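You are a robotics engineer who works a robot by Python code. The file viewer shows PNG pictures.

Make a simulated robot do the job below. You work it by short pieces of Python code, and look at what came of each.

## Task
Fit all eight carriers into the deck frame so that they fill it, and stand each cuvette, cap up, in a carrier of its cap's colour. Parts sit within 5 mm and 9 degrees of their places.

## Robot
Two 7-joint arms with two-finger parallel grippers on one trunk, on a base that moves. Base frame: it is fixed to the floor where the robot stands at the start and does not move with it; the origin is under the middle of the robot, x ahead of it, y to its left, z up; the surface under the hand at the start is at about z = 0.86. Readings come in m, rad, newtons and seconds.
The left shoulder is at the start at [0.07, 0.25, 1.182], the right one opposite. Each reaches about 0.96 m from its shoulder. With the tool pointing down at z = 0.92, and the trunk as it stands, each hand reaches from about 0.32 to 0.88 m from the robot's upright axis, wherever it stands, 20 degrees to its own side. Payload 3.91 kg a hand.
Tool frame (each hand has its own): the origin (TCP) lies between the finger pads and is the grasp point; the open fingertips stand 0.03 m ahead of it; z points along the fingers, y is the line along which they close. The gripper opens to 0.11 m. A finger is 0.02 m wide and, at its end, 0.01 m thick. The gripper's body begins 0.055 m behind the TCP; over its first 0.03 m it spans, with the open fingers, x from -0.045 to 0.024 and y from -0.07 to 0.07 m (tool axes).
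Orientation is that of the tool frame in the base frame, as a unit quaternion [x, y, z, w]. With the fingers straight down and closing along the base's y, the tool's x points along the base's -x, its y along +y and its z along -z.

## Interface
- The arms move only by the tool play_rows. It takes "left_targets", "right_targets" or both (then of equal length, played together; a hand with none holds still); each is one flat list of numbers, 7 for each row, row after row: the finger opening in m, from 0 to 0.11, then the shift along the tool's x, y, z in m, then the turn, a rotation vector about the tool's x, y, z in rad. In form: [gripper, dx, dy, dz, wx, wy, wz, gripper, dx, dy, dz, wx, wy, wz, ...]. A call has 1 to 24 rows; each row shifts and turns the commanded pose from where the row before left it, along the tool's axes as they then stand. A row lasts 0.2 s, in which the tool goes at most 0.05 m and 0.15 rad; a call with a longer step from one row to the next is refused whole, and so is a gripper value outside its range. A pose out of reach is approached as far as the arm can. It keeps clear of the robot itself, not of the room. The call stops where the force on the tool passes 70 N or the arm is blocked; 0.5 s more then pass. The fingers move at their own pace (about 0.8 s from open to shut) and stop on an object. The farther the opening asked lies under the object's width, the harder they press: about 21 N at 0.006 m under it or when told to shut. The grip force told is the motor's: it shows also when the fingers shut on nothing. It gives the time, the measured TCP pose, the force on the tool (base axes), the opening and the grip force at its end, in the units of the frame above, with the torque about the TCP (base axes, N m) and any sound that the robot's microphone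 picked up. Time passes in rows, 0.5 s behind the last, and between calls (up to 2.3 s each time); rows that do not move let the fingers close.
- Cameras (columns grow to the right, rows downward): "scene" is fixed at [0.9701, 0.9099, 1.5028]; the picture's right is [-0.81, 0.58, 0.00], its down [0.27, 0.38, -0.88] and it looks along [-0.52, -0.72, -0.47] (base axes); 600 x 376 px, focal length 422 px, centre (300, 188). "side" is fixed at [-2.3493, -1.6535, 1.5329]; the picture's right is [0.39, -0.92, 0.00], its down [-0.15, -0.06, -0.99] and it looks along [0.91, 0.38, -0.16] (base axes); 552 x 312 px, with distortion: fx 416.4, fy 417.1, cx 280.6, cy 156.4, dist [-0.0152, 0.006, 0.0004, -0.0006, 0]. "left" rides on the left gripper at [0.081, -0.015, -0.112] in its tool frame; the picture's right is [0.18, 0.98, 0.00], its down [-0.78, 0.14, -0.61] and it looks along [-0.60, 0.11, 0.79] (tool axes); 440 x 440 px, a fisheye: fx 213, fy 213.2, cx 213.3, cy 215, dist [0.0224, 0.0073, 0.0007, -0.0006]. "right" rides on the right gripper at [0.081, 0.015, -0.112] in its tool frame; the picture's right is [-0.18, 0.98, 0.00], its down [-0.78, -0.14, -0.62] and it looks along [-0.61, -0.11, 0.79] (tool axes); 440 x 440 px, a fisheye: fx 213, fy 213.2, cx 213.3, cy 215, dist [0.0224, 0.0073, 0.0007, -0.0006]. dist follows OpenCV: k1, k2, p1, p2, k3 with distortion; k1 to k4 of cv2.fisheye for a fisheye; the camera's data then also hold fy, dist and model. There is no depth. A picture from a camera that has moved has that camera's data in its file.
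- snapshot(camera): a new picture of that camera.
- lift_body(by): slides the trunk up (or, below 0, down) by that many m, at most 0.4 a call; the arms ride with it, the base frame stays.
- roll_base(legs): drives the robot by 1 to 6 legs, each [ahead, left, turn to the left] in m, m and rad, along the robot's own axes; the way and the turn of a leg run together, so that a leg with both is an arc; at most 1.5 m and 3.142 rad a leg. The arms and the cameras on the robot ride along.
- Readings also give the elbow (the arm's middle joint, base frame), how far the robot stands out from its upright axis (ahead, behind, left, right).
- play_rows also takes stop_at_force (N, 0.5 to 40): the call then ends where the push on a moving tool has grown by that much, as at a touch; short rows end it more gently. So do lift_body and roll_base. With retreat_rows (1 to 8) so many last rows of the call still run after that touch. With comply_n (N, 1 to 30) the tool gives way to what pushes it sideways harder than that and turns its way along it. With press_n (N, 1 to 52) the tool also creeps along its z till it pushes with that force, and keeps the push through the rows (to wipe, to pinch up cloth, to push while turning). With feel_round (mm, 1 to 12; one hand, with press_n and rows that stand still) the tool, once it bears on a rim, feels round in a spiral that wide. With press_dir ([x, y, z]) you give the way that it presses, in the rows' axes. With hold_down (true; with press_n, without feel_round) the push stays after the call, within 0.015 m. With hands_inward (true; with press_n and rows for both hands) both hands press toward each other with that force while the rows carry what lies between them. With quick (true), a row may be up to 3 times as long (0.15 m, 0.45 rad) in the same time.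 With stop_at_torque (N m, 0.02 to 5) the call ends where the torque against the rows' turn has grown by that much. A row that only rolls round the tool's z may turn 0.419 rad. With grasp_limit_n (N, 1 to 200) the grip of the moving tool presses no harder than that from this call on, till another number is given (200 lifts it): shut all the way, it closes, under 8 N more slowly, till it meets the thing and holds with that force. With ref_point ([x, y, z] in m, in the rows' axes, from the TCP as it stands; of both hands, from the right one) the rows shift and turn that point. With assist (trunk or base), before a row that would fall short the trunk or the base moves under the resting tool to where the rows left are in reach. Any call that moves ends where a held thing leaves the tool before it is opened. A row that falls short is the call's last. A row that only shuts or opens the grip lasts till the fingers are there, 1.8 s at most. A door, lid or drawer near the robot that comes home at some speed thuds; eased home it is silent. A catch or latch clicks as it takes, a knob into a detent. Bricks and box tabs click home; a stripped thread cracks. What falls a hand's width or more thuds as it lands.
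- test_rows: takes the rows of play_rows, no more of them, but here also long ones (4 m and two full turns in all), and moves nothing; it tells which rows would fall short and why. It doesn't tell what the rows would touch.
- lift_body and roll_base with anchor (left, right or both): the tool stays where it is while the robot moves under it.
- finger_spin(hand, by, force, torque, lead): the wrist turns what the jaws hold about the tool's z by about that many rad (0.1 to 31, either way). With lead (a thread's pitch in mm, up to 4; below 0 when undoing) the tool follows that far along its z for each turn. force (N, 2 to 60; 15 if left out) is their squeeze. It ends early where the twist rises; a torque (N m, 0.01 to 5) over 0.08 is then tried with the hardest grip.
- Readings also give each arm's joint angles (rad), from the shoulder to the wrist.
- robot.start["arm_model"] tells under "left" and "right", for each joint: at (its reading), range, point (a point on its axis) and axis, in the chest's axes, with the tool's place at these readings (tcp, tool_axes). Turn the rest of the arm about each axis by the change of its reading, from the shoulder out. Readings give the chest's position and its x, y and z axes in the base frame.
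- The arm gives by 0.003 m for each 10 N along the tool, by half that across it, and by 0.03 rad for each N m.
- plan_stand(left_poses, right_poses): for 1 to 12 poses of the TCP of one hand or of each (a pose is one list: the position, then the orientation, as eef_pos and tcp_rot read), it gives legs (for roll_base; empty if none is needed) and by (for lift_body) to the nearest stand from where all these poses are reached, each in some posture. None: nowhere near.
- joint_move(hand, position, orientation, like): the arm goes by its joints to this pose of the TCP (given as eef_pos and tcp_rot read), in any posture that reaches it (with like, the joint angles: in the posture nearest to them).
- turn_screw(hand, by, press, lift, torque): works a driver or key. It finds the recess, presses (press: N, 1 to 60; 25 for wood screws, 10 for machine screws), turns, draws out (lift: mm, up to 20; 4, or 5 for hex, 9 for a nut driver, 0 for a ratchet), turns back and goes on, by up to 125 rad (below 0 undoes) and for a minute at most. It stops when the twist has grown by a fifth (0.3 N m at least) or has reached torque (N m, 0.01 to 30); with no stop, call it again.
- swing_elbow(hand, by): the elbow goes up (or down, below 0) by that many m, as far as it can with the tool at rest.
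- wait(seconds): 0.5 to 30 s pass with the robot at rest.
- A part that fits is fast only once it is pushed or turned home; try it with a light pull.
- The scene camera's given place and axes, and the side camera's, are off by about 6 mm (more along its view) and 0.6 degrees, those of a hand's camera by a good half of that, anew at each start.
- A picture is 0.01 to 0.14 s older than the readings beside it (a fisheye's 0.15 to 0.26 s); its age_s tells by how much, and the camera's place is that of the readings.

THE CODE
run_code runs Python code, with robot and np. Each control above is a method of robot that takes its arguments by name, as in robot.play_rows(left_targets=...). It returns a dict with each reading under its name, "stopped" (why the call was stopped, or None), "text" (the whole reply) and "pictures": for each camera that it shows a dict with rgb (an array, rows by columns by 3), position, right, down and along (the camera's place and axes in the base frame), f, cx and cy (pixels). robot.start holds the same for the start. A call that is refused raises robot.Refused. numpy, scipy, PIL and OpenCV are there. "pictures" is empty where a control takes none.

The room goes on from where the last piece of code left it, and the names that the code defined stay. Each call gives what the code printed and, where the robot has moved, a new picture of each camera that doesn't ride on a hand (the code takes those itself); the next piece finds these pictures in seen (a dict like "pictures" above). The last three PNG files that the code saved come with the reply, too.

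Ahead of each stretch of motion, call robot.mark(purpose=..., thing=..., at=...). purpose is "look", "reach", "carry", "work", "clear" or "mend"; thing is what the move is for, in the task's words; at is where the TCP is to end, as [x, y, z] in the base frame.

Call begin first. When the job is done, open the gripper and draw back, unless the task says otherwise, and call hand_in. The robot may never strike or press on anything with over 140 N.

Request:
begin()

```text
The code runs in /workdir/runs/start0.
time: 0.0
left_eef_pos: [0.5749, -0.0633, 1.1924]
left_tcp_rot: [-0.001, 1.0, 0.001, 0.001]
left_ft_force: [0.6, 0.2, 0.3]
left_ft_torque: [-0.02, 0.01, 0.02]
left_finger_gap: 0.1103
left_gripper_force: 0.1
left_joint angles: [1.784, 0.106, -1.326, 1.365, -1.412, 1.869, -1.833]
left_elbow: [0.4597, 0.2741, 1.2707]
right_eef_pos: [0.4419, -0.4707, 1.1521]
right_tcp_rot: [0.0, 1.0, 0.001, -0.001]
right_ft_force: [0.5, 0.8, 0.0]
right_ft_torque: [0.04, 0.02, 0.01]
right_finger_gap: 0.1099
right_gripper_force: 0.0
right_joint angles: [-0.051, 1.976, 0.223, 1.976, 2.004, -1.555, 0.457]
right_elbow: [0.0964, -0.6131, 1.3408]
trunk travel left (down, up): [-0.617, 0.323]
robot x, y, heading: [-0.0031, 0.0027, -0.0]
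stands out: [0.622, 0.29, 0.346, 0.702]
chest position: [0.0043, -0.0026, 1.1822]
chest axes: [[1.0, 0.0, -0.0034], [0.0, 1.0, 0.0019], [0.0034, -0.0019, 1.0]]
at 0 s; pictures: scene, side
```

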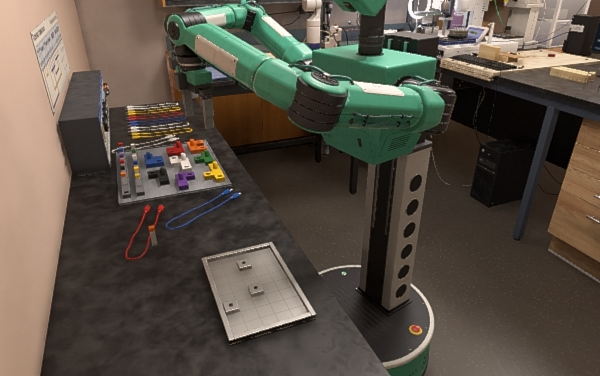

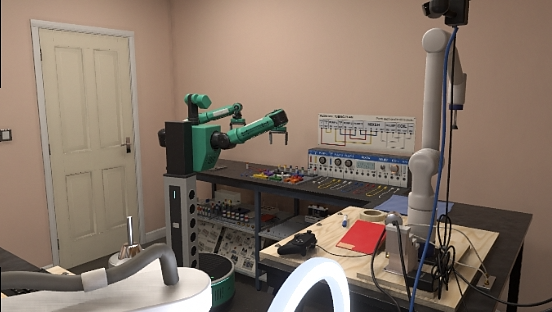

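```python
from PIL import Image
import cv2, os
print(robot.start.keys())
print(robot.start['arm_model'])
pics={}
for c in ['scene','left','right']:
    r=robot.snapshot(camera=c)
    pics[c]=r['pictures'][c]
    print(c,{k:v for k,v in pics[c].items() if k!='rgb'})
def save(p,name,s=2,box=None):
    im=Image.fromarray(p['rgb'] if isinstance(p,dict) else p)
    if box: im=im.crop(box)
    im=im.resize((int(im.width*s),int(im.height*s)),Image.BICUBIC)
    im.save(name)
save(pics['scene'],'scene.png',4,(90,100,350,370))
save(pics['left'],'left.png',2.5)
save(pics['right'],'right.png',2.5)
```

```text
dict_keys(['stopped', 'text', 'time', 'left_eef_pos', 'left_tcp_rot', 'left_ft_force', 'left_ft_torque', 'left_finger_gap', 'left_gripper_force', 'left_joint angles', 'left_elbow', 'right_eef_pos', 'right_tcp_rot', 'right_ft_force', 'right_ft_torque', 'right_finger_gap', 'right_gripper_force', 'right_joint angles', 'right_elbow', 'trunk travel left (down, up)', 'robot x, y, heading', 'stands out', 'chest position', 'chest axes', 'pictures', 'arm_model'])
{'left': {'at': [1.78442, 0.10699, -1.3261, 1.36555, -1.41162, 1.86995, -1.83312], 'range': [[-1.15192, 2.96706], [-0.40143, 2.56563], [-2.56563, 2.56563], [0.03491, 2.51327], [-2.86234, 2.86234], [-2.00713, 2.00713], [-3.00197, 3.00197]], 'point': [[0.066, 0.1766, 0.0002], [0.066, 0.2522, 0.0001], [0.1825, 0.2651, 0.0258], [0.4553, 0.2758, 0.0909], [0.5032, 0.1727, 0.1294], [0.5651, -0.0593, 0.2046], [0.5655, -0.0594, 0.1496]], 'axis': [[0.0, -1.0, 0.0019], [-0.2154, 0.0018, 0.9765], [-0.9709, -0.1073, -0.214], [0.2343, -0.2426, -0.9414], [-0.246, 0.9221, -0.2988], [0.9658, 0.2593, 0.0052], [-0.0061, 0.0027, 1.0]], 'slides': [False, False, False, False, False, False, False], 'tcp': [0.5663, -0.0598, 0.0146], 'tool_axes': [[-1.0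, 0.0, -0.0061], [0.0, 1.0, -0.0027], [0.0061, -0.0027, -1.0]]}, 'right': {'at': [-0.05131, 1.97519, 0.22427, 1.97589, 2.00451, -1.55561, 0.45797], 'range': [[-1.15192, 2.96706], [-0.40143, 2.56563], [-2.56563, 2.56563], [0.03491, 2.51327], [-2.86234, 2.86234], [-2.00713, 2.00713], [-3.00197, 3.00197]], 'point': [[0.0659, -0.1722, 0.0009], [0.0659, -0.2478, 0.001], [0.0682, -0.358, 0.0484], [0.0932, -0.6134, 0.1621], [0.2074, -0.5772, 0.1693], [0.433, -0.4658, 0.1665], [0.4333, -0.466, 0.1115]], 'axis': [[0.0, -1.0, 0.0019], [-0.9988, 0.0001, 0.048], [0.0189, -0.9186, 0.3948], [-0.1791, 0.3854, 0.9052], [0.8966, 0.4427, -0.0111], [0.4428, -0.8966, 0.0051], [0.0059, -0.0027, -1.0]], 'slides': [False, False, False, False, False, False, False], 'tcp': [0.4341, -0.4663, -0.0235], 'tool_axes': [[-1.0, -0.0007, -0.0059], [-0.0007, 1.0, -0.0027], [0.0059, -0.0027, -1.0]]}}
scene {'position': array([0.9701, 0.9099, 1.5028]), 'right': array([-0.8123,  0.5832,  0.    ]), 'down': array([ 0.2716,  0.3783, -0.8849]), 'along': array([-0.5161, -0.7189, -0.4657]), 'f': 422.3, 'cx': 300.0, 'cy': 188.0, 'age_s': 0.08}
left {'position': array([ 0.4938, -0.0793,  1.3047]), 'right': array([-0.1789,  0.9839, -0.    ]), 'down': array([0.7748, 0.1409, 0.6163]), 'along': array([ 0.6063,  0.1103, -0.7875]), 'f': 213.0, 'cx': 213.3, 'cy': 215.0, 'fy': 213.2, 'dist': array([ 0.0224,  0.0073,  0.0007, -0.0006]), 'model': 'fisheye', 'age_s': 0.257}
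right {'position': array([ 0.3618, -0.4582,  1.2668]), 'right': array([0.1785, 0.9839, 0.0018]), 'down': array([ 0.7757, -0.1418,  0.615 ]), 'along': array([ 0.6054, -0.1084, -0.7885]), 'f': 213.0, 'cx': 213.3, 'cy': 215.0, 'fy': 213.2, 'dist': array([ 0.0224,  0.0073,  0.0007, -0.0006]), 'model': 'fisheye', 'age_s': 0.213}
at 0 s; pictures: scene.png, left.png, right.png
```

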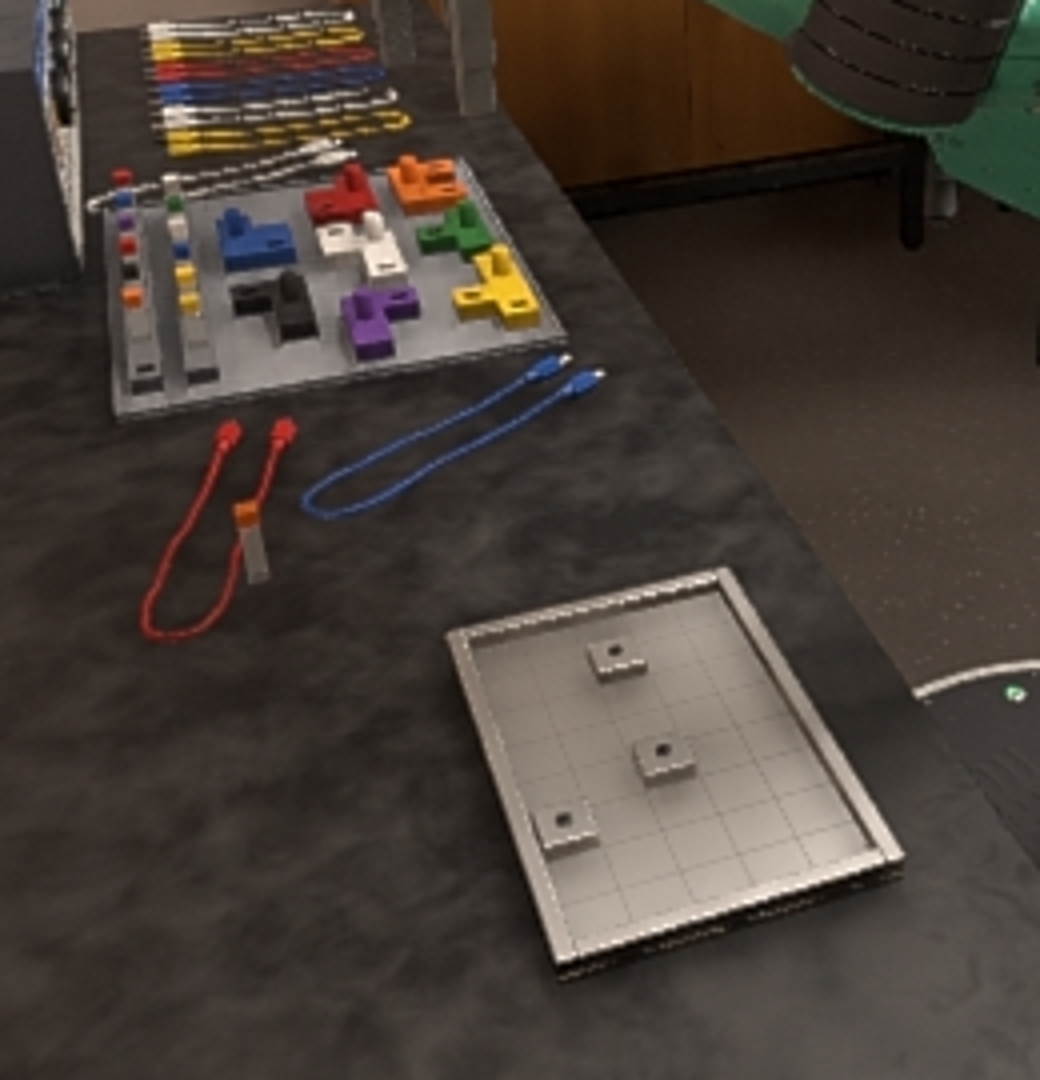

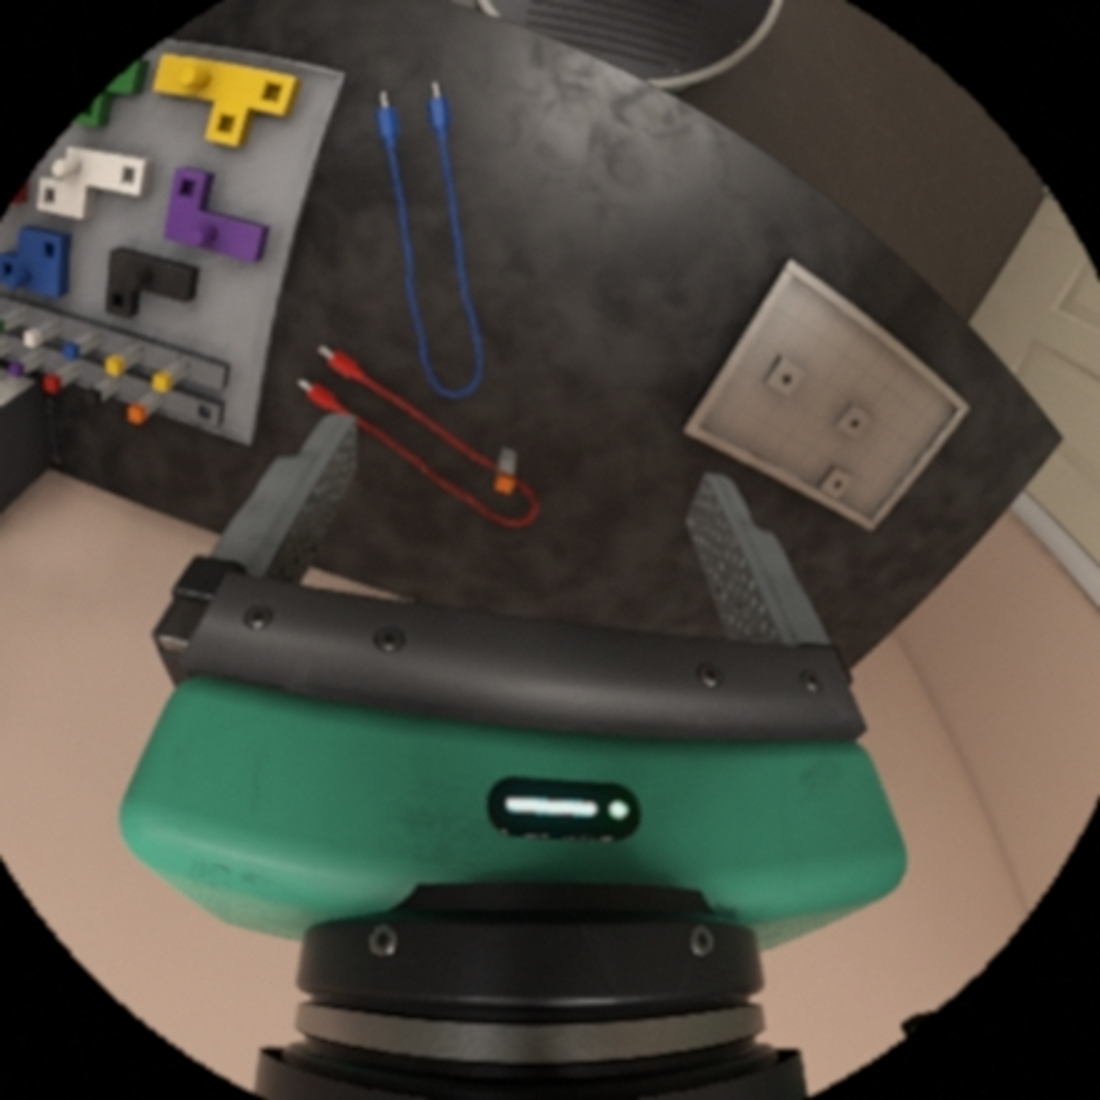

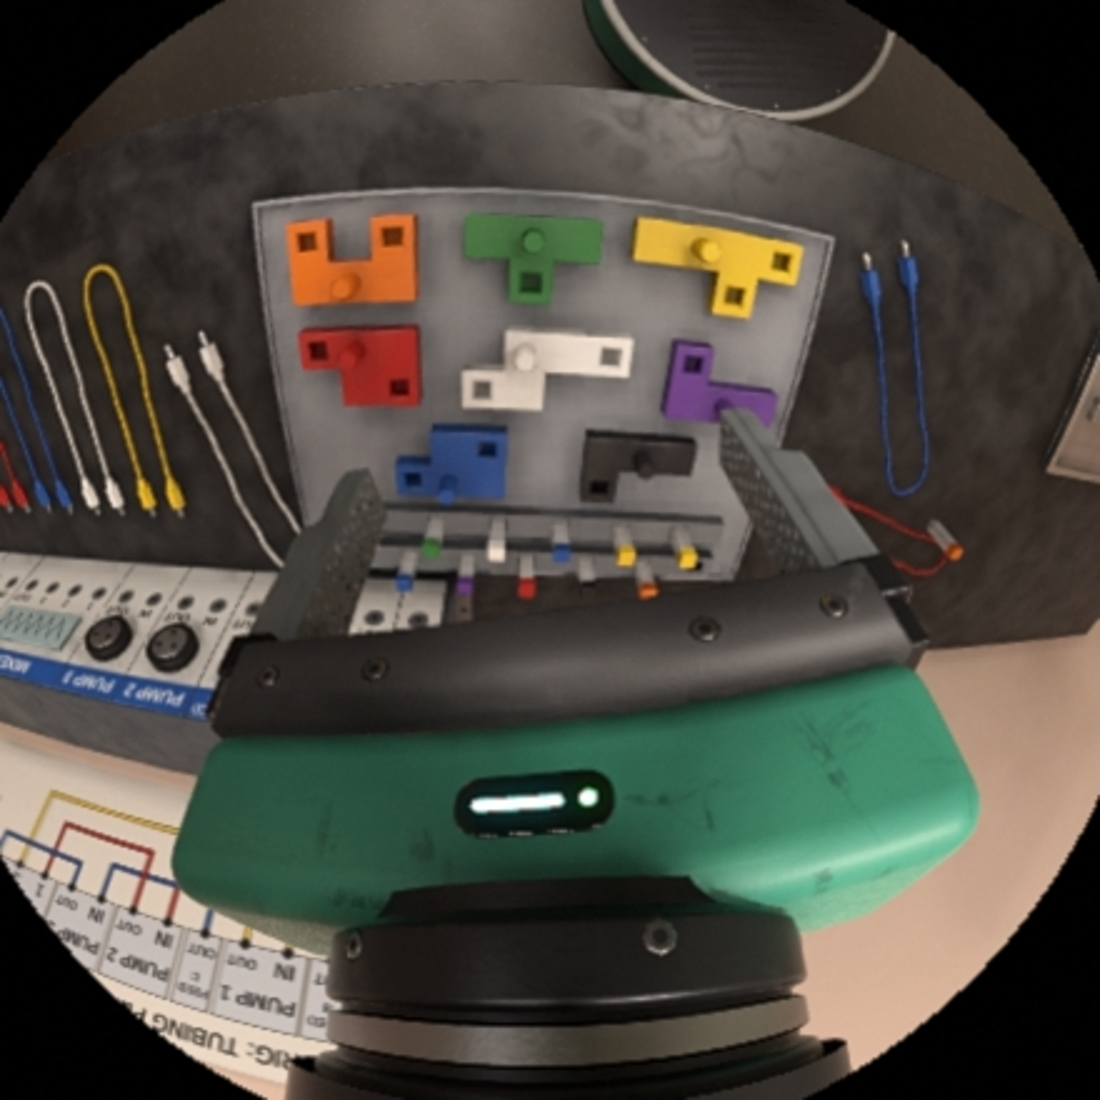

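```python
from scipy.spatial.transform import Rotation as Rot
from PIL import ImageDraw
def camR(p): return np.array([p['right'],p['down'],p['along']])
def proj(p,P):
    P=np.asarray(P,float)
    c=(P-p['position'])@camR(p).T
    if p.get('model')=='fisheye':
        r=np.hypot(c[...,0],c[...,1]); th=np.arctan2(r,c[...,2]); k=p['dist']
        td=th*(1+k[0]*th**2+k[1]*th**4+k[2]*th**6+k[3]*th**8)
        s=td/np.maximum(r,1e-12)
        return np.stack([p['f']*c[...,0]*s+p['cx'],p['fy']*c[...,1]*s+p['cy']],-1)
    return np.stack([p['f']*c[...,0]/c[...,2]+p['cx'],p['f']*c[...,1]/c[...,2]+p['cy']],-1)
def ray(p,uv):
    uv=np.asarray(uv,float)
    x=(uv[...,0]-p['cx'])/p['f']; y=(uv[...,1]-p['cy'])/p.get('fy',p['f'])
    if p.get('model')=='fisheye':
        td=np.hypot(x,y); th=td.copy(); k=p['dist']
        for i in range(20): th=td/(1+k[0]*th**2+k[1]*th**4+k[2]*th**6+k[3]*th**8)
        s=np.sin(th)/np.maximum(td,1e-12)
        d=np.stack([x*s,y*s,np.cos(th)],-1)
    else:
        d=np.stack([x,y,np.ones_like(x)],-1); d/=np.linalg.norm(d,axis=-1,keepdims=True)
    return d@camR(p)
def onz(p,uv,z):
    d=ray(p,uv); t=(z-p['position'][2])/d[...,2]
    return p['position']+d*np.asarray(t)[...,None]
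def tri(obs):
    A=np.zeros((3,3));b=np.zeros(3)
    for p,uv in obs:
        d=ray(p,uv);M=np.eye(3)-np.outer(d,d);A+=M;b+=M@p['position']
    X=np.linalg.solve(A,b)
    return X,[np.round(proj(p,X)-uv,1) for p,uv in obs]
def snap(c,n=4):
    ps=[robot.snapshot(camera=c)['pictures'][c] for i in range(n)]
    p=dict(ps[-1]); p['rgb']=np.clip(np.mean([q['rgb'].astype(float) for q in ps],0)+.5,0,255).astype(np.uint8)
    return p
def ortho(p,x0,x1,y0,y1,z,res=0.0005,name=None,grid=0.02,gain=1.0):
    # picture: up = +x, left = +y
    xs=np.arange(x1,x0,-res); ys=np.arange(y1,y0,-res)
    X,Y=np.meshgrid(xs,ys,indexing='ij')
    uv=proj(p,np.stack([X,Y,np.full_like(X,z)],-1)).astype(np.float32)
    im=cv2.remap(p['rgb'],uv[...,0],uv[...,1],cv2.INTER_CUBIC)
    if gain!=1: im=(255*(im/255.)**(1/gain)).astype(np.uint8)
    if name:
        I=Image.fromarray(im); d=ImageDraw.Draw(I)
        if grid:
            for x in np.arange(np.ceil(x0/grid)*grid,x1,grid):
                r=(x1-x)/res; d.line([(0,r),(8,r)],fill='cyan'); d.text((10,r-5),'%.3f'%x,fill='cyan')
                for y in np.arange(np.ceil(y0/grid)*grid,y1,grid):
                    c=(y1-y)/res; d.point([(c,r),(c+1,r),(c-1,r),(c,r+1),(c,r-1)],fill='cyan')
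            for y in np.arange(np.ceil(y0/grid)*grid,y1,grid):
                c=(y1-y)/res; d.line([(c,0),(c,8)],fill='cyan'); d.text((c-14,10),'%.2f'%y,fill='cyan')
        I.save(name)
    return im
P0={c:snap(c,8) for c in ['scene','left','right']}
for c in P0: print(P0[c]['position'])
ortho(P0['right'],0.33,0.80,-0.68,-0.17,0.88,0.0005,'a.png',gain=1.3)
ortho(P0['scene'],0.38,0.75,0.03,0.42,0.87,0.0004,'b.png')
ortho(P0['left'],0.38,0.75,0.03,0.42,0.87,0.0004,'c.png',gain=1.3)
```

```text
[0.9701 0.9099 1.5028]
[ 0.4938 -0.0793  1.3047]
[ 0.3618 -0.4582  1.2668]
at 0 s; pictures: a.png, b.png, c.png
```

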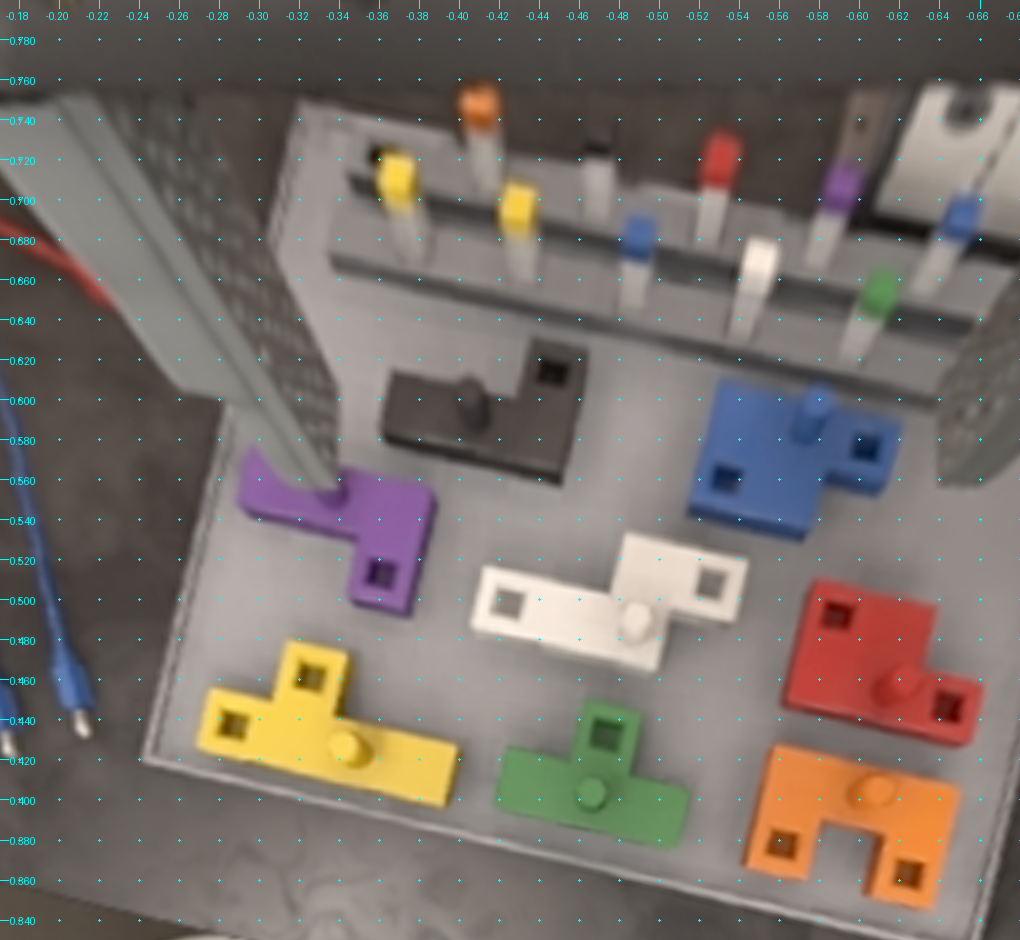

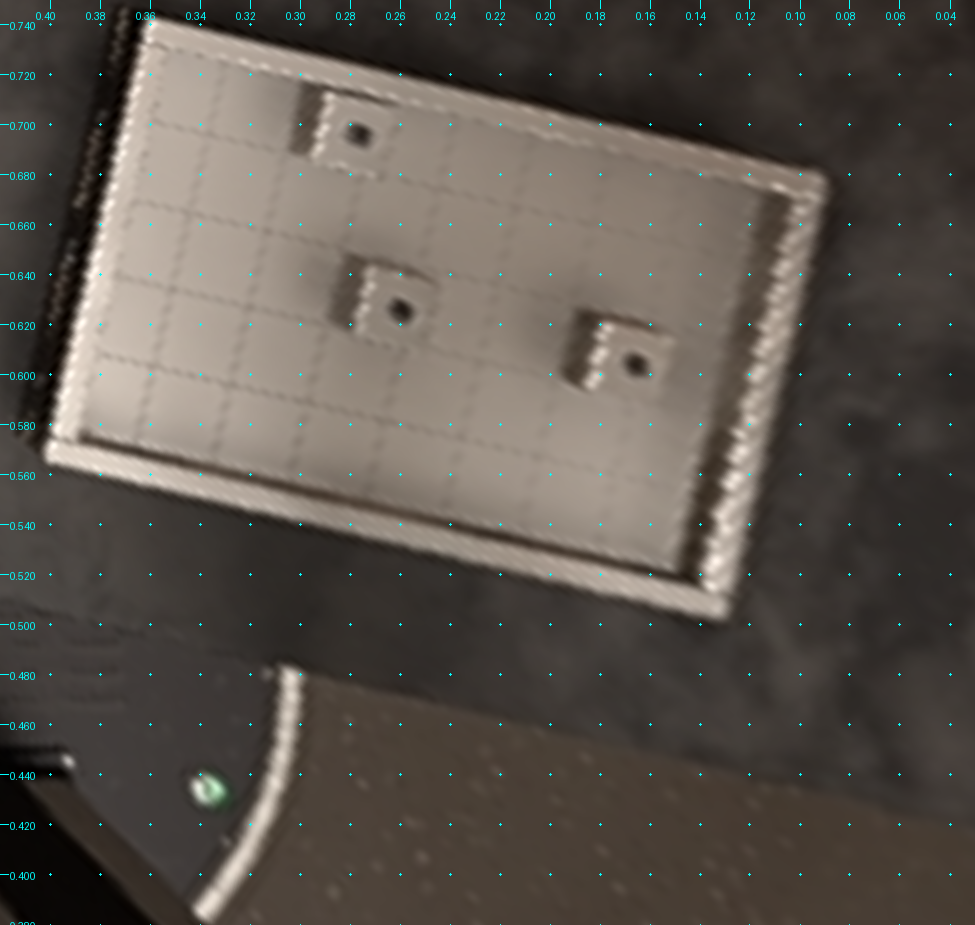

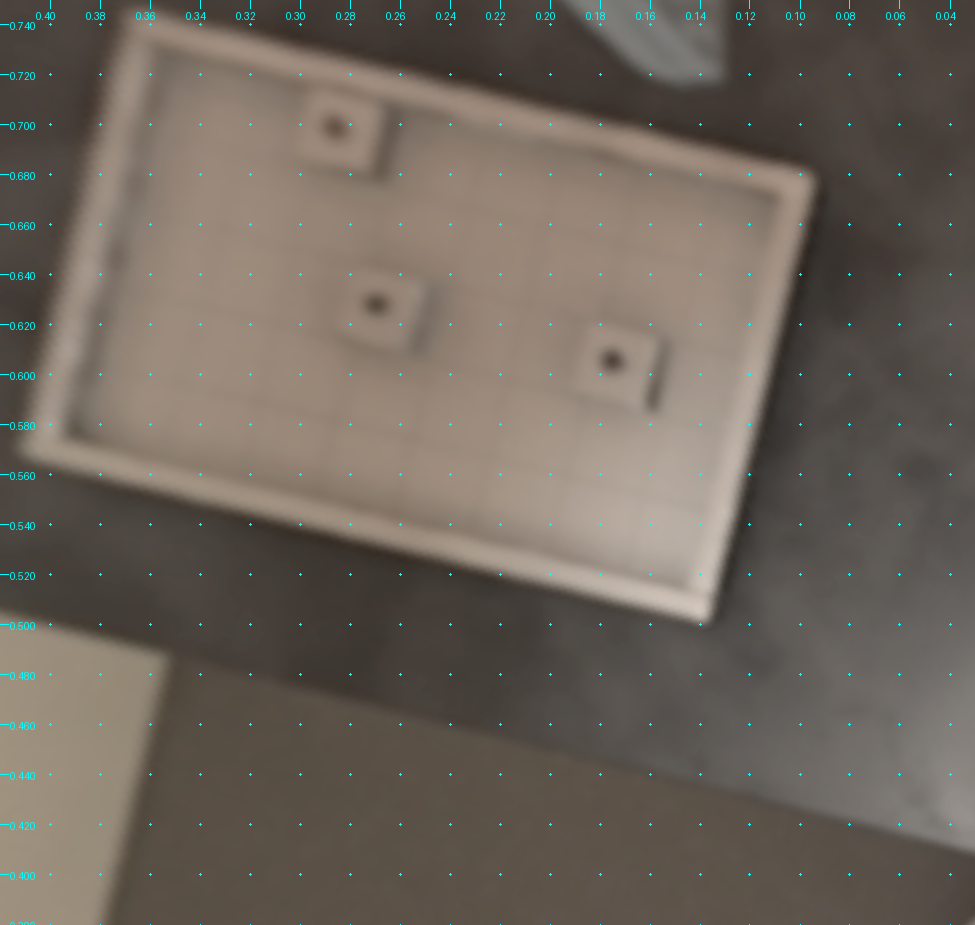

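```python
# cells (u away, v left) relative to knob cell
PC={'yellow':([(0,-1),(0,0),(0,1),(0,2),(1,1)],[(0,2),(1,1)]),
'green':([(0,-1),(0,0),(0,1),(1,0)],[(1,0)]),
'orange':([(0,-1),(0,0),(0,1),(-1,-1),(-1,1)],[(-1,-1),(-1,1)]),
'red':([(0,-1),(0,0),(0,1),(1,0),(1,1)],[(0,-1),(1,1)]),
'white':([(0,0),(0,1),(0,2),(1,0),(1,-1)],[(0,2),(1,-1)]),
'purple':([(0,-1),(0,0),(0,1),(-1,-1)],[(-1,-1)]),
'blue':([(0,-1),(0,0),(0,1),(-1,0),(-1,1)],[(0,-1),(-1,1)]),
'black':([(0,-1),(0,0),(0,1),(1,-1)],[(1,-1)])}
def rk(c,k):
    for i in range(k%4): c=(-c[1],c[0])
    return c
free={(u,v) for u in range(5) for v in range(8)}-{(2,1),(2,4),(4,5)}
sols=[]
def rec(fr,left,cur):
    if not fr: sols.append(dict(cur));return
    t=min(fr)
    for n in left:
        for k in range(4):
            cs=[rk(c,k) for c in PC[n][0]]; m=min(cs); o=(t[0]-m[0],t[1]-m[1])
            s={(c[0]+o[0],c[1]+o[1]) for c in cs}
            if s<=fr: rec(fr-s,[x for x in left if x!=n],cur+[(n,(k,o))])
rec(free,list(PC),[])
print(len(sols))
ab={'yellow':'Y','green':'G','orange':'O','red':'R','white':'W','purple':'P','blue':'B','black':'K'}
for s in sols:
    g=[['##']*8 for i in range(5)]
    for n,(k,o) in s.items():
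        for c in PC[n][0]:
            q=rk(c,k); g[4-(q[0]+o[0])][7-(q[1]+o[1])]=ab[n]+('*' if c==(0,0) else 'o' if c in PC[n][1] else ' ')
    print(s); print('\n'.join(' '.join(r) for r in g))
P0['side']=snap('side',8)
save(P0['scene'],'a.png',6,(50,10,240,210))
save(P0['side'],'b.png',4,(150,80,420,312))
save(P0['right'],'c.png',5,(0,60,240,310))
```

```text
1
{'yellow': (0, (0, 1)), 'blue': (1, (1, 5)), 'red': (1, (1, 6)), 'orange': (3, (2, 0)), 'green': (3, (2, 3)), 'purple': (1, (3, 7)), 'black': (2, (4, 1)), 'white': (0, (3, 4))}
P  Po ## W  Wo K  K* K 
P* Wo W  W* G  Ko Oo O 
P  Ro Bo ## G* Go ## O*
R  R* B* B  G  Yo Oo O 
Ro R  B  Bo Yo Y  Y* Y
at 0 s; pictures: a.png, b.png, c.png
```

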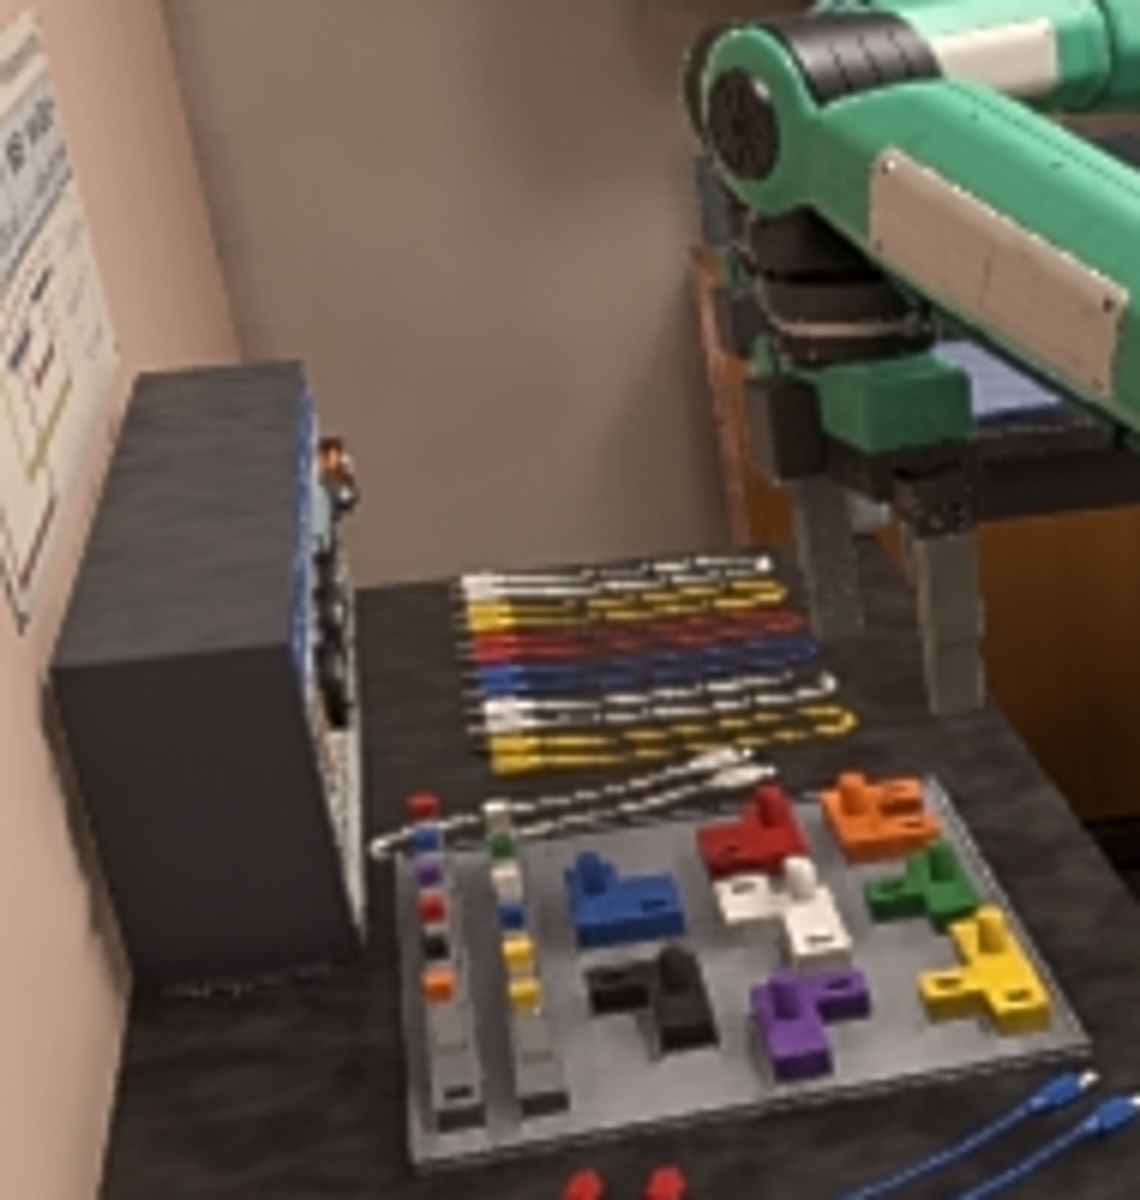

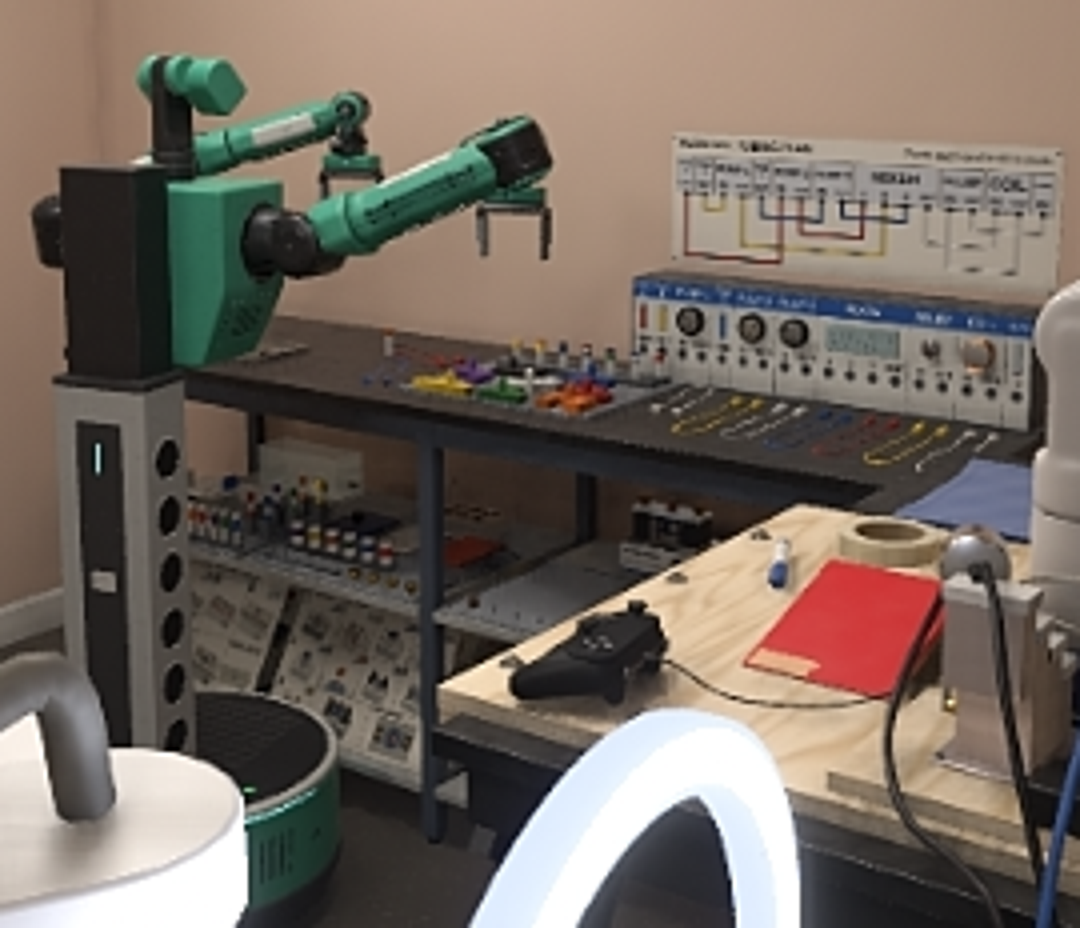

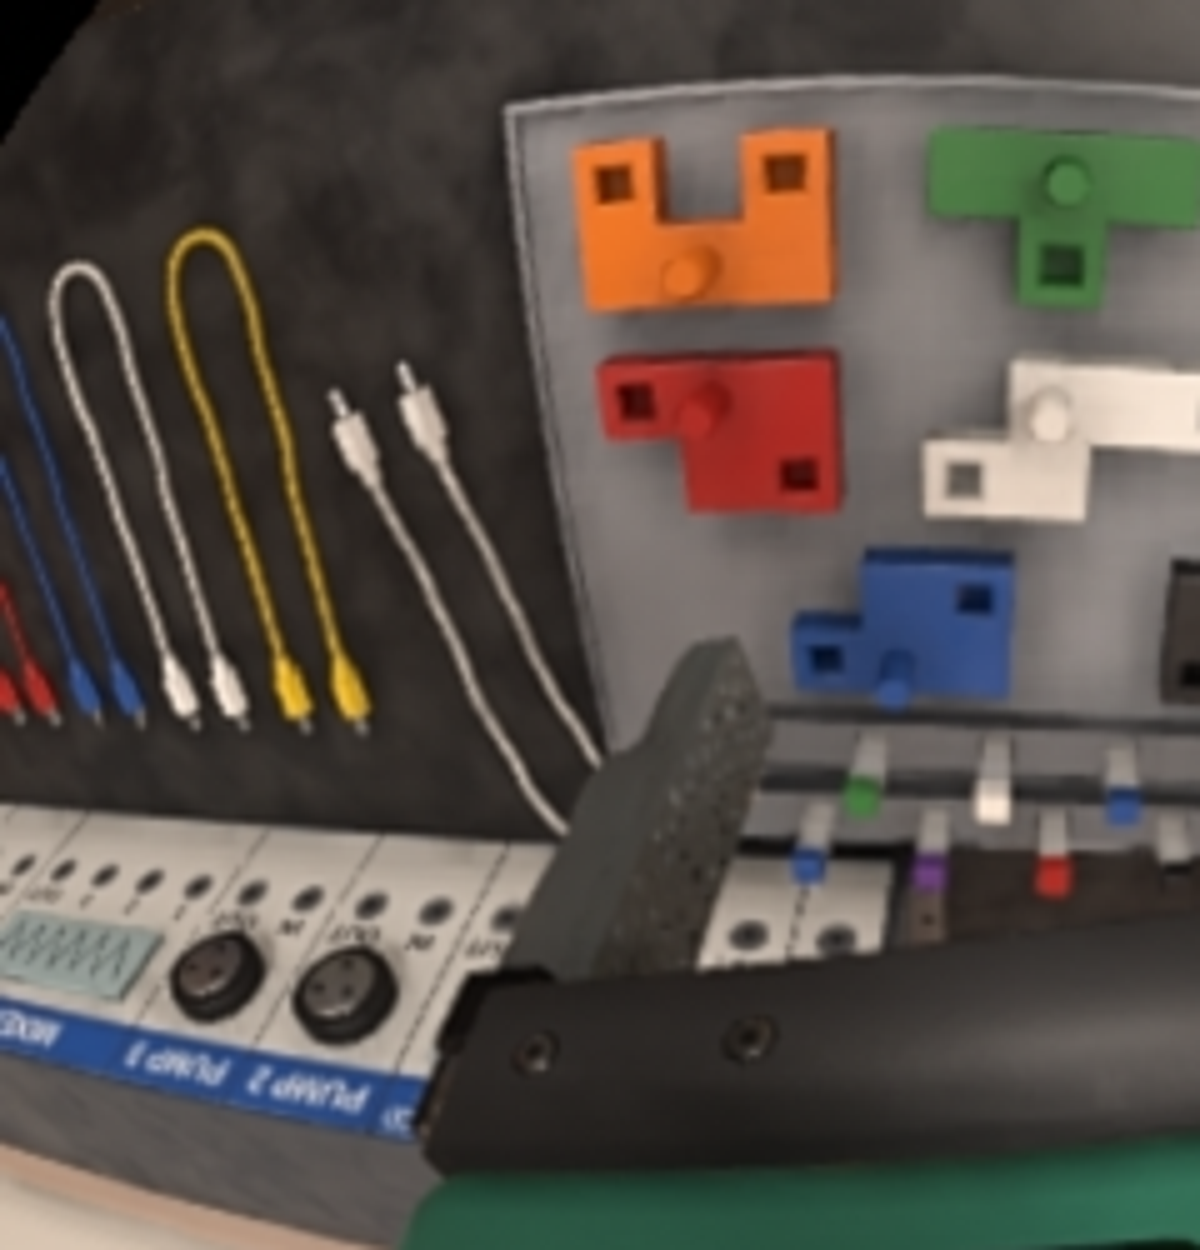

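```python
L,R_,S=P0['left'],P0['right'],P0['scene']
f=lambda u,v,s=2.5,o=(0,0):np.array([u/s+o[0]-0.5+0.5/s,v/s+o[1]-0.5+0.5/s])
pairs={'yh1':((273,91),(782,261)),'yh2':((226,124),(735,296)),'ph':((187,187),(692,363)),'wh':((128,174),(610,356)),'wh2':((50,194),(482,390)),'kh':((117,299),(599,488)),'bh':((49,248),(486,449)),
'yk':((189,75),(709,251)),'wk':((60,167),(524,361)),'ycap':((162,382),(688,559)),'ycap2':((114,366),(626,557)),'ocap':((136,415),(648,592)),'rcap':((51,385),(527,591)),'lone':((505,486),(957,553))}
TH=np.radians(-13.0)
def uv_(p): return np.array([np.cos(TH)*p[0]+np.sin(TH)*p[1],-np.sin(TH)*p[0]+np.cos(TH)*p[1]]+list(p[2:]))
def xy_(p): return np.array([np.cos(TH)*p[0]-np.sin(TH)*p[1],np.sin(TH)*p[0]+np.cos(TH)*p[1]]+list(p[2:]))
np.set_printoptions(precision=4,suppress=True,linewidth=160)
for k,(a,b) in pairs.items():
    X,e=tri([(L,f(*a)),(R_,f(*b))]);print(k,X,uv_(X),e)
g=lambda u,v:f(u,v,6,(50,10))
print('panel corner scene',uv_(onz(S,g(362,950),0.86)),'right',uv_(onz(R_,f(893,858,5,(0,60)),0.86)),uv_(onz(R_,f(100,815,5,(0,60)),0.86)))
for z in [1.0,1.03,1.06,1.09]: print(z,uv_(onz(S,g(293,645),z)),uv_(onz(S,g(55,668),z)))
print('back bottom',uv_(onz(S,g(132,980),0.86)))
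for k,q in {'red2':(423,800),'blue2':(426,835),'purple':(428,868),'red':(431,902),'orange':(438,978),'white2':(496,808),'green':(502,840),'y':(523,988)}.items(): print(k,uv_(onz(S,g(*q),0.925)))
for k in ['roll_base','play_rows','test_rows','plan_stand','mark']:
    print(k,getattr(robot,k).__doc__)
```

```text
yh1 [ 0.4379 -0.2865  0.8813] [ 0.4911 -0.1806  0.8813] [array([ 0.2, -0.5]), array([-0.1,  0.5])]
yh2 [ 0.4625 -0.3254  0.882 ] [ 0.5239 -0.213   0.882 ] [array([ 0.2, -0.6]), array([-0.1,  0.6])]
ph [ 0.5129 -0.3616  0.8813] [ 0.5811 -0.2369  0.8813] [array([ 0.2, -0.6]), array([-0.1,  0.6])]
wh [ 0.4978 -0.4244  0.8824] [ 0.5805 -0.3016  0.8824] [array([ 0.1, -0.3]), array([-0.1,  0.3])]
wh2 [ 0.5069 -0.5243  0.8831] [ 0.6119 -0.3969  0.8831] [array([-0.1,  0.1]), array([ 0. , -0.2])]
kh [ 0.6118 -0.4464  0.8846] [ 0.6965 -0.2974  0.8846] [array([-0., -0.]), array([0., 0.])]
bh [ 0.5586 -0.533   0.8827] [ 0.6642 -0.3937  0.8827] [array([-0.,  0.]), array([ 0., -0.])]
yk [ 0.423  -0.3496  0.9029] [ 0.4908 -0.2455  0.9029] [array([ 0.1, -0.3]), array([-0.1,  0.3])]
wk [ 0.4833 -0.4868  0.904 ] [ 0.5805 -0.3656  0.904 ] [array([ 0. , -0.1]), array([-0. ,  0.1])]
ycap [ 0.6772 -0.3771  0.9188] [ 0.7447 -0.215   0.9188] [array([ 0.2, -0.4]), array([-0.1,  0.4])]
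ycap2 [ 0.6645 -0.4319  0.9185] [ 0.7446 -0.2714  0.9185] [array([ 0.1, -0.3]), array([-0. ,  0.3])]
ocap [ 0.7119 -0.4147  0.9187] [ 0.787  -0.2439  0.9187] [array([ 0.3, -0.7]), array([-0.1,  0.8])]
rcap [ 0.6861 -0.5229  0.921 ] [ 0.7861 -0.3552  0.921 ] [array([ 0.1, -0.3]), array([-0. ,  0.3])]
lone [ 0.7394 -0.0589  0.9135] [0.7337 0.109  0.9135] [array([ 0.6, -1.3]), array([-0.2,  1.1])]
panel corner scene [ 0.8401 -0.4286  0.86  ] right [ 0.8301 -0.438   0.86  ] [ 0.8356 -1.0067  0.86  ]
1.0 [ 0.8502 -0.5962  1.    ] [ 0.984  -0.6041  1.    ]
1.03 [ 0.8436 -0.4947  1.03  ] [ 0.9695 -0.5022  1.03  ]
1.06 [ 0.8371 -0.3932  1.06  ] [ 0.955  -0.4002  1.06  ]
1.09 [ 0.8305 -0.2917  1.09  ] [ 0.9404 -0.2982  1.09  ]
back bottom [ 0.9649 -0.4359  0.86  ]
red2 [ 0.7916 -0.4932  0.925 ]
blue2 [ 0.792  -0.4326  0.925 ]
purple [ 0.7929 -0.3791  0.925 ]
red [ 0.7932 -0.327   0.925 ]
orange [ 0.7938 -0.2207  0.925 ]
white2 [ 0.751 -0.462  0.925]
green [ 0.7508 -0.407   0.925 ]
y [ 0.7534 -0.1907  0.925 ]
roll_base None
play_rows None
test_rows None
plan_stand None
mark None
at 0 s; pictures: none, as the robot has not moved
```

```python
R0=np.array([[-1,0,0],[0,1,0],[0,0,-1.]])
def Rz(a): return Rot.from_rotvec([0,0,a]).as_matrix()
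def tool_R(yaw,tilt=0):
    # yaw: base-frame yaw (rad); tilt>0: fingers point forward (hand leans back to the camera side)
    return Rz(yaw)@Rot.from_rotvec([0,-tilt,0]).as_matrix()@R0
st=robot.start
def rel_rows(p,R,poses,g=0.05):
    out=[]
    for q,Q in poses:
        out+= [g]+list(R.T@(q-p))+list(Rot.from_matrix(R.T@Q).as_rotvec()); p,R=q,Q
    return [float(x) for x in out]
def trial(bu,bv,hd,seq,dz=0):
    b=xy_([bu,bv,0]); h=TH+np.radians(hd)
    poses=[(Rz(-h)@(xy_([u,v,z-dz])-b),tool_R(TH+np.radians(y)-h,np.radians(t))) for u,v,z,y,t in seq]
    r=robot.test_rows(left_targets=rel_rows(np.array(st['left_eef_pos']),Rot.from_quat(st['left_tcp_rot']).as_matrix(),poses))
    return r
seq=[(0.525,-0.495,0.92,0,0),(0.551,0.272,0.92,-90,0),(0.612,-0.205,0.92,0,0),(0.583,0.496,0.92,90,0),(0.78,-0.523,0.94,0,20)]
seq2=[(0.78,-0.523,0.94,0,20),(0.48,0.496,0.94,0,20),(0.74,-0.495,0.94,0,20),(0.608,0.464,0.94,0,20)]
for cand in [(0.04,-0.27,-30),(0.04,-0.25,-20),(0.05,-0.25,-10)]:
    for s in (seq,seq2):
        r=trial(*cand,s); print(cand,r['text'])
print(r)
```

```text
(0.04, -0.27, -30) left hand would fall short: row 2, 3, 5 (row 2: joint 7 at its end (1 is at the shoulder); short by 0.295 m and 0.611 rad; another posture of the arm reaches the last pose; with assist the robot looks for a place from which the rows are in reach)
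(0.04, -0.27, -30) left hand would fall short: row 2, 3, 4 (row 2: joint 7 at its end (1 is at the shoulder); short by 0.226 m and 0.0 rad; another posture of the arm reaches the last pose; with assist the robot looks for a place from which the rows are in reach)
(0.04, -0.25, -20) left hand would fall short: row 2, 3 (row 2: joint 7 at its end (1 is at the shoulder); short by 0.275 m and 0.559 rad; another posture of the arm reaches the last pose; with assist the robot looks for a place from which the rows are in reach)
(0.04, -0.25, -20) left hand would fall short: row 2, 3, 4 (row 2: joint 7 at its end (1 is at the shoulder); short by 0.172 m and 0.0 rad; another posture of the arm reaches the last pose; with assist the robot looks for a place from which the rows are in reach)
(0.05, -0.25, -10) left hand would fall short: row 2, 3 (row 2: joint 7 at its end (1 is at the shoulder); short by 0.268 m and 0.541 rad; another posture of the arm reaches the last pose; with assist the robot looks for a place from which the rows are in reach)
(0.05, -0.25, -10) left hand would fall short: row 2, 3, 4 (row 2: joint 7 at its end (1 is at the shoulder); short by 0.143 m and 0.0 rad; another posture of the arm reaches the last pose; with assist the robot looks for a place from which the rows are in reach)
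{'stopped': None, 'text': 'left hand would fall short: row 2, 3, 4 (row 2: joint 7 at its end (1 is at the shoulder); short by 0.143 m and 0.0 rad; another posture of the arm reaches the last pose; with assist the robot looks for a place from which the rows are in reach)', 'left hand would fall short': 'row 2, 3, 4 (row 2: joint 7 at its end (1 is at the shoulder); short by 0.143 m and 0.0 rad; another posture of the arm reaches the last pose; with assist the robot looks for a place from which the rows are in reach)', 'pictures': {}}
at 0 s; pictures: scene, side
```

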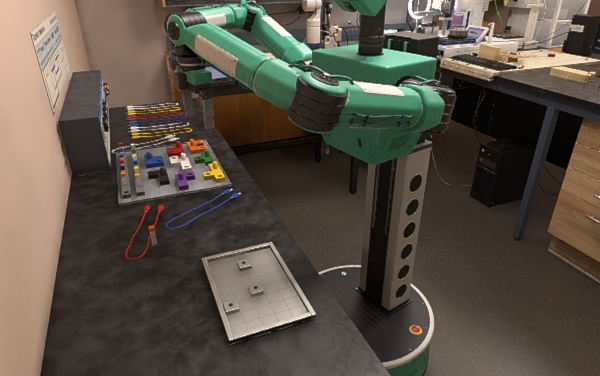

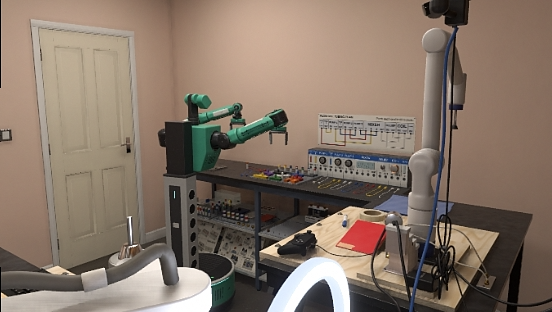

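```python
def trial(hand,bu,bv,hd,seq,dz=0):
    b=xy_([bu,bv,0]); h=TH+np.radians(hd)
    poses=[(Rz(-h)@(xy_([u,v,z-dz])-b),tool_R(TH+np.radians(y)-h,np.radians(t))) for u,v,z,y,t in seq]
    r=robot.test_rows(**{hand+'_targets':rel_rows(np.array(st[hand+'_eef_pos']),Rot.from_quat(st[hand+'_tcp_rot']).as_matrix(),poses)})
    return r
seq=[(0.49,-0.245,0.92,90,0),(0.487,0.304,0.92,90,0),(0.525,-0.495,0.92,160,0),(0.551,0.272,0.92,70,0),(0.612,-0.205,0.92,0,0),(0.583,0.496,0.92,90,0),(0.665,-0.265,0.92,-10,0),(0.615,0.304,0.92,170,0)]
seq2=[(0.78,-0.523,0.94,0,20),(0.487,0.49,0.94,90,20),(0.74,-0.495,0.94,0,20),(0.615,0.458,0.94,90,20),(0.745,-0.495,0.94,0,0),(0.615,0.464,0.94,90,0)]
for cand in [(0.04,-0.27,-30),(0.04,-0.25,-20),(0.05,-0.27,-10),(0.06,-0.3,0)]:
  for dz in (0,0.1):
    for s in (seq,seq2):
        r=trial('left',*cand,s,dz); print(cand,dz,r['text'][:170])
```

```text
Traceback (most recent call last):
  File "code6", line 12, in <module>
    r=trial('left',*cand,s,dz); print(cand,dz,r['text'][:170])
  File "code6", line 5, in trial
    r=robot.test_rows(**{hand+'_targets':rel_rows(np.array(st[hand+'_eef_pos']),Rot.from_quat(st[hand+'_tcp_rot']).as_matrix(),poses)})
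Refused: row 7 goes too far
at 0 s; pictures: scene, side
```

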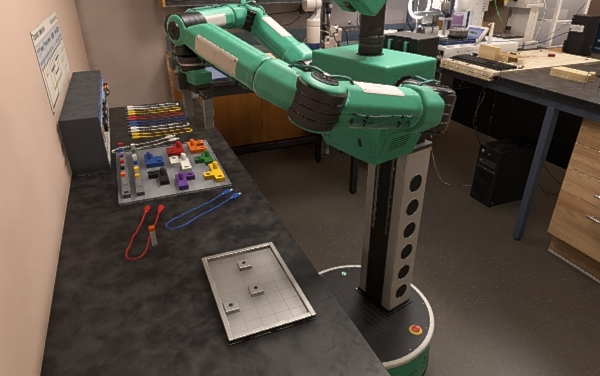

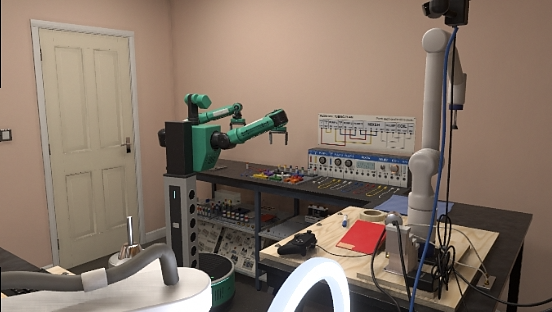

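```python
for cand in [(0.04,-0.27,-30),(0.04,-0.25,-20),(0.05,-0.27,-10)]:
  for dz in (0,0.1):
    for i,s in enumerate((seq[:4],seq[4:],seq2[:4],seq2[4:])):
        r=trial('left',*cand,s,dz); print(cand,dz,i,r['text'][:140])
sr=[(0.49,-0.245,0.92,0,0),(0.487,0.304,0.92,0,0),(0.525,-0.495,0.92,90,0),(0.551,0.272,0.92,0,0),(0.612,-0.205,0.92,0,0),(0.583,0.496,0.92,90,0),(0.665,-0.265,0.92,-90,0),(0.615,0.304,0.92,89,0)]
for cand in [(0.04,0.1,30),(0.04,0.15,20)]:
  for dz in (0,0.1):
    for i,s in enumerate((sr[:4],sr[4:],seq2[:4],seq2[4:])):
        r=trial('right',*cand,s,dz); print(cand,dz,i,r['text'][:140])
```

```text
(0.04, -0.27, -30) 0 0 left hand would fall short: row 2 (row 2: joint 4 at its end (1 is at the shoulder); short by 0.45 m and 0.0 rad; another posture of the arm
(0.04, -0.27, -30) 0 1 every row is in reach
(0.04, -0.27, -30) 0 2 every row is in reach
(0.04, -0.27, -30) 0 3 every row is in reach
(0.04, -0.27, -30) 0.1 0 every row is in reach
(0.04, -0.27, -30) 0.1 1 every row is in reach
(0.04, -0.27, -30) 0.1 2 every row is in reach
(0.04, -0.27, -30) 0.1 3 every row is in reach
(0.04, -0.25, -20) 0 0 every row is in reach
(0.04, -0.25, -20) 0 1 left hand would fall short: row 4 (row 4: joint 7 at its end (1 is at the shoulder); short by 0.407 m and 2.251 rad; another posture of the 
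(0.04, -0.25, -20) 0 2 every row is in reach
(0.04, -0.25, -20) 0 3 every row is in reach
(0.04, -0.25, -20) 0.1 0 every row is in reach
(0.04, -0.25, -20) 0.1 1 left hand would fall short: row 4 (row 4: joint 7 at its end (1 is at the shoulder); short by 0.406 m and 2.234 rad; another posture of the 
(0.04, -0.25, -20) 0.1 2 every row is in reach
(0.04, -0.25, -20) 0.1 3 every row is in reach
(0.05, -0.27, -10) 0 0 every row is in reach
(0.05, -0.27, -10) 0 1 every row is in reach
(0.05, -0.27, -10) 0 2 every row is in reach
(0.05, -0.27, -10) 0 3 every row is in reach
(0.05, -0.27, -10) 0.1 0 every row is in reach
(0.05, -0.27, -10) 0.1 1 every row is in reach
(0.05, -0.27, -10) 0.1 2 every row is in reach
(0.05, -0.27, -10) 0.1 3 every row is in reach
(0.04, 0.1, 30) 0 0 right hand would fall short: row 2 (row 2: joint 4 at its end (1 is at the shoulder); short by 0.438 m and 0.0 rad; another posture of the a
(0.04, 0.1, 30) 0 1 right hand would fall short: row 3, 4 (row 3: joint 7 at its end (1 is at the shoulder); short by 0.158 m and 0.646 rad; another posture of 
(0.04, 0.1, 30) 0 2 every row is in reach
(0.04, 0.1, 30) 0 3 right hand would fall short: row 2 (row 2: the arm would meet the other arm; short by 0.193 m and 0.332 rad; another posture of the arm reac
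(0.04, 0.1, 30) 0.1 0 every row is in reach
(0.04, 0.1, 30) 0.1 1 right hand would fall short: row 3, 4 (row 3: joint 7 at its end (1 is at the shoulder); short by 0.155 m and 0.628 rad; another posture of 
(0.04, 0.1, 30) 0.1 2 every row is in reach
(0.04, 0.1, 30) 0.1 3 every row is in reach
(0.04, 0.15, 20) 0 0 every row is in reach
(0.04, 0.15, 20) 0 1 every row is in reach
(0.04, 0.15, 20) 0 2 right hand would fall short: row 4 (row 4: the arm would meet the other arm; short by 0.186 m and 0.297 rad; another posture of the arm reac
(0.04, 0.15, 20) 0 3 right hand would fall short: row 2 (row 2: the arm would meet the other arm; short by 0.265 m and 0.419 rad; another posture of the arm reac
(0.04, 0.15, 20) 0.1 0 every row is in reach
(0.04, 0.15, 20) 0.1 1 every row is in reach
(0.04, 0.15, 20) 0.1 2 every row is in reach
(0.04, 0.15, 20) 0.1 3 every row is in reach
at 0 s; pictures: scene, side
```

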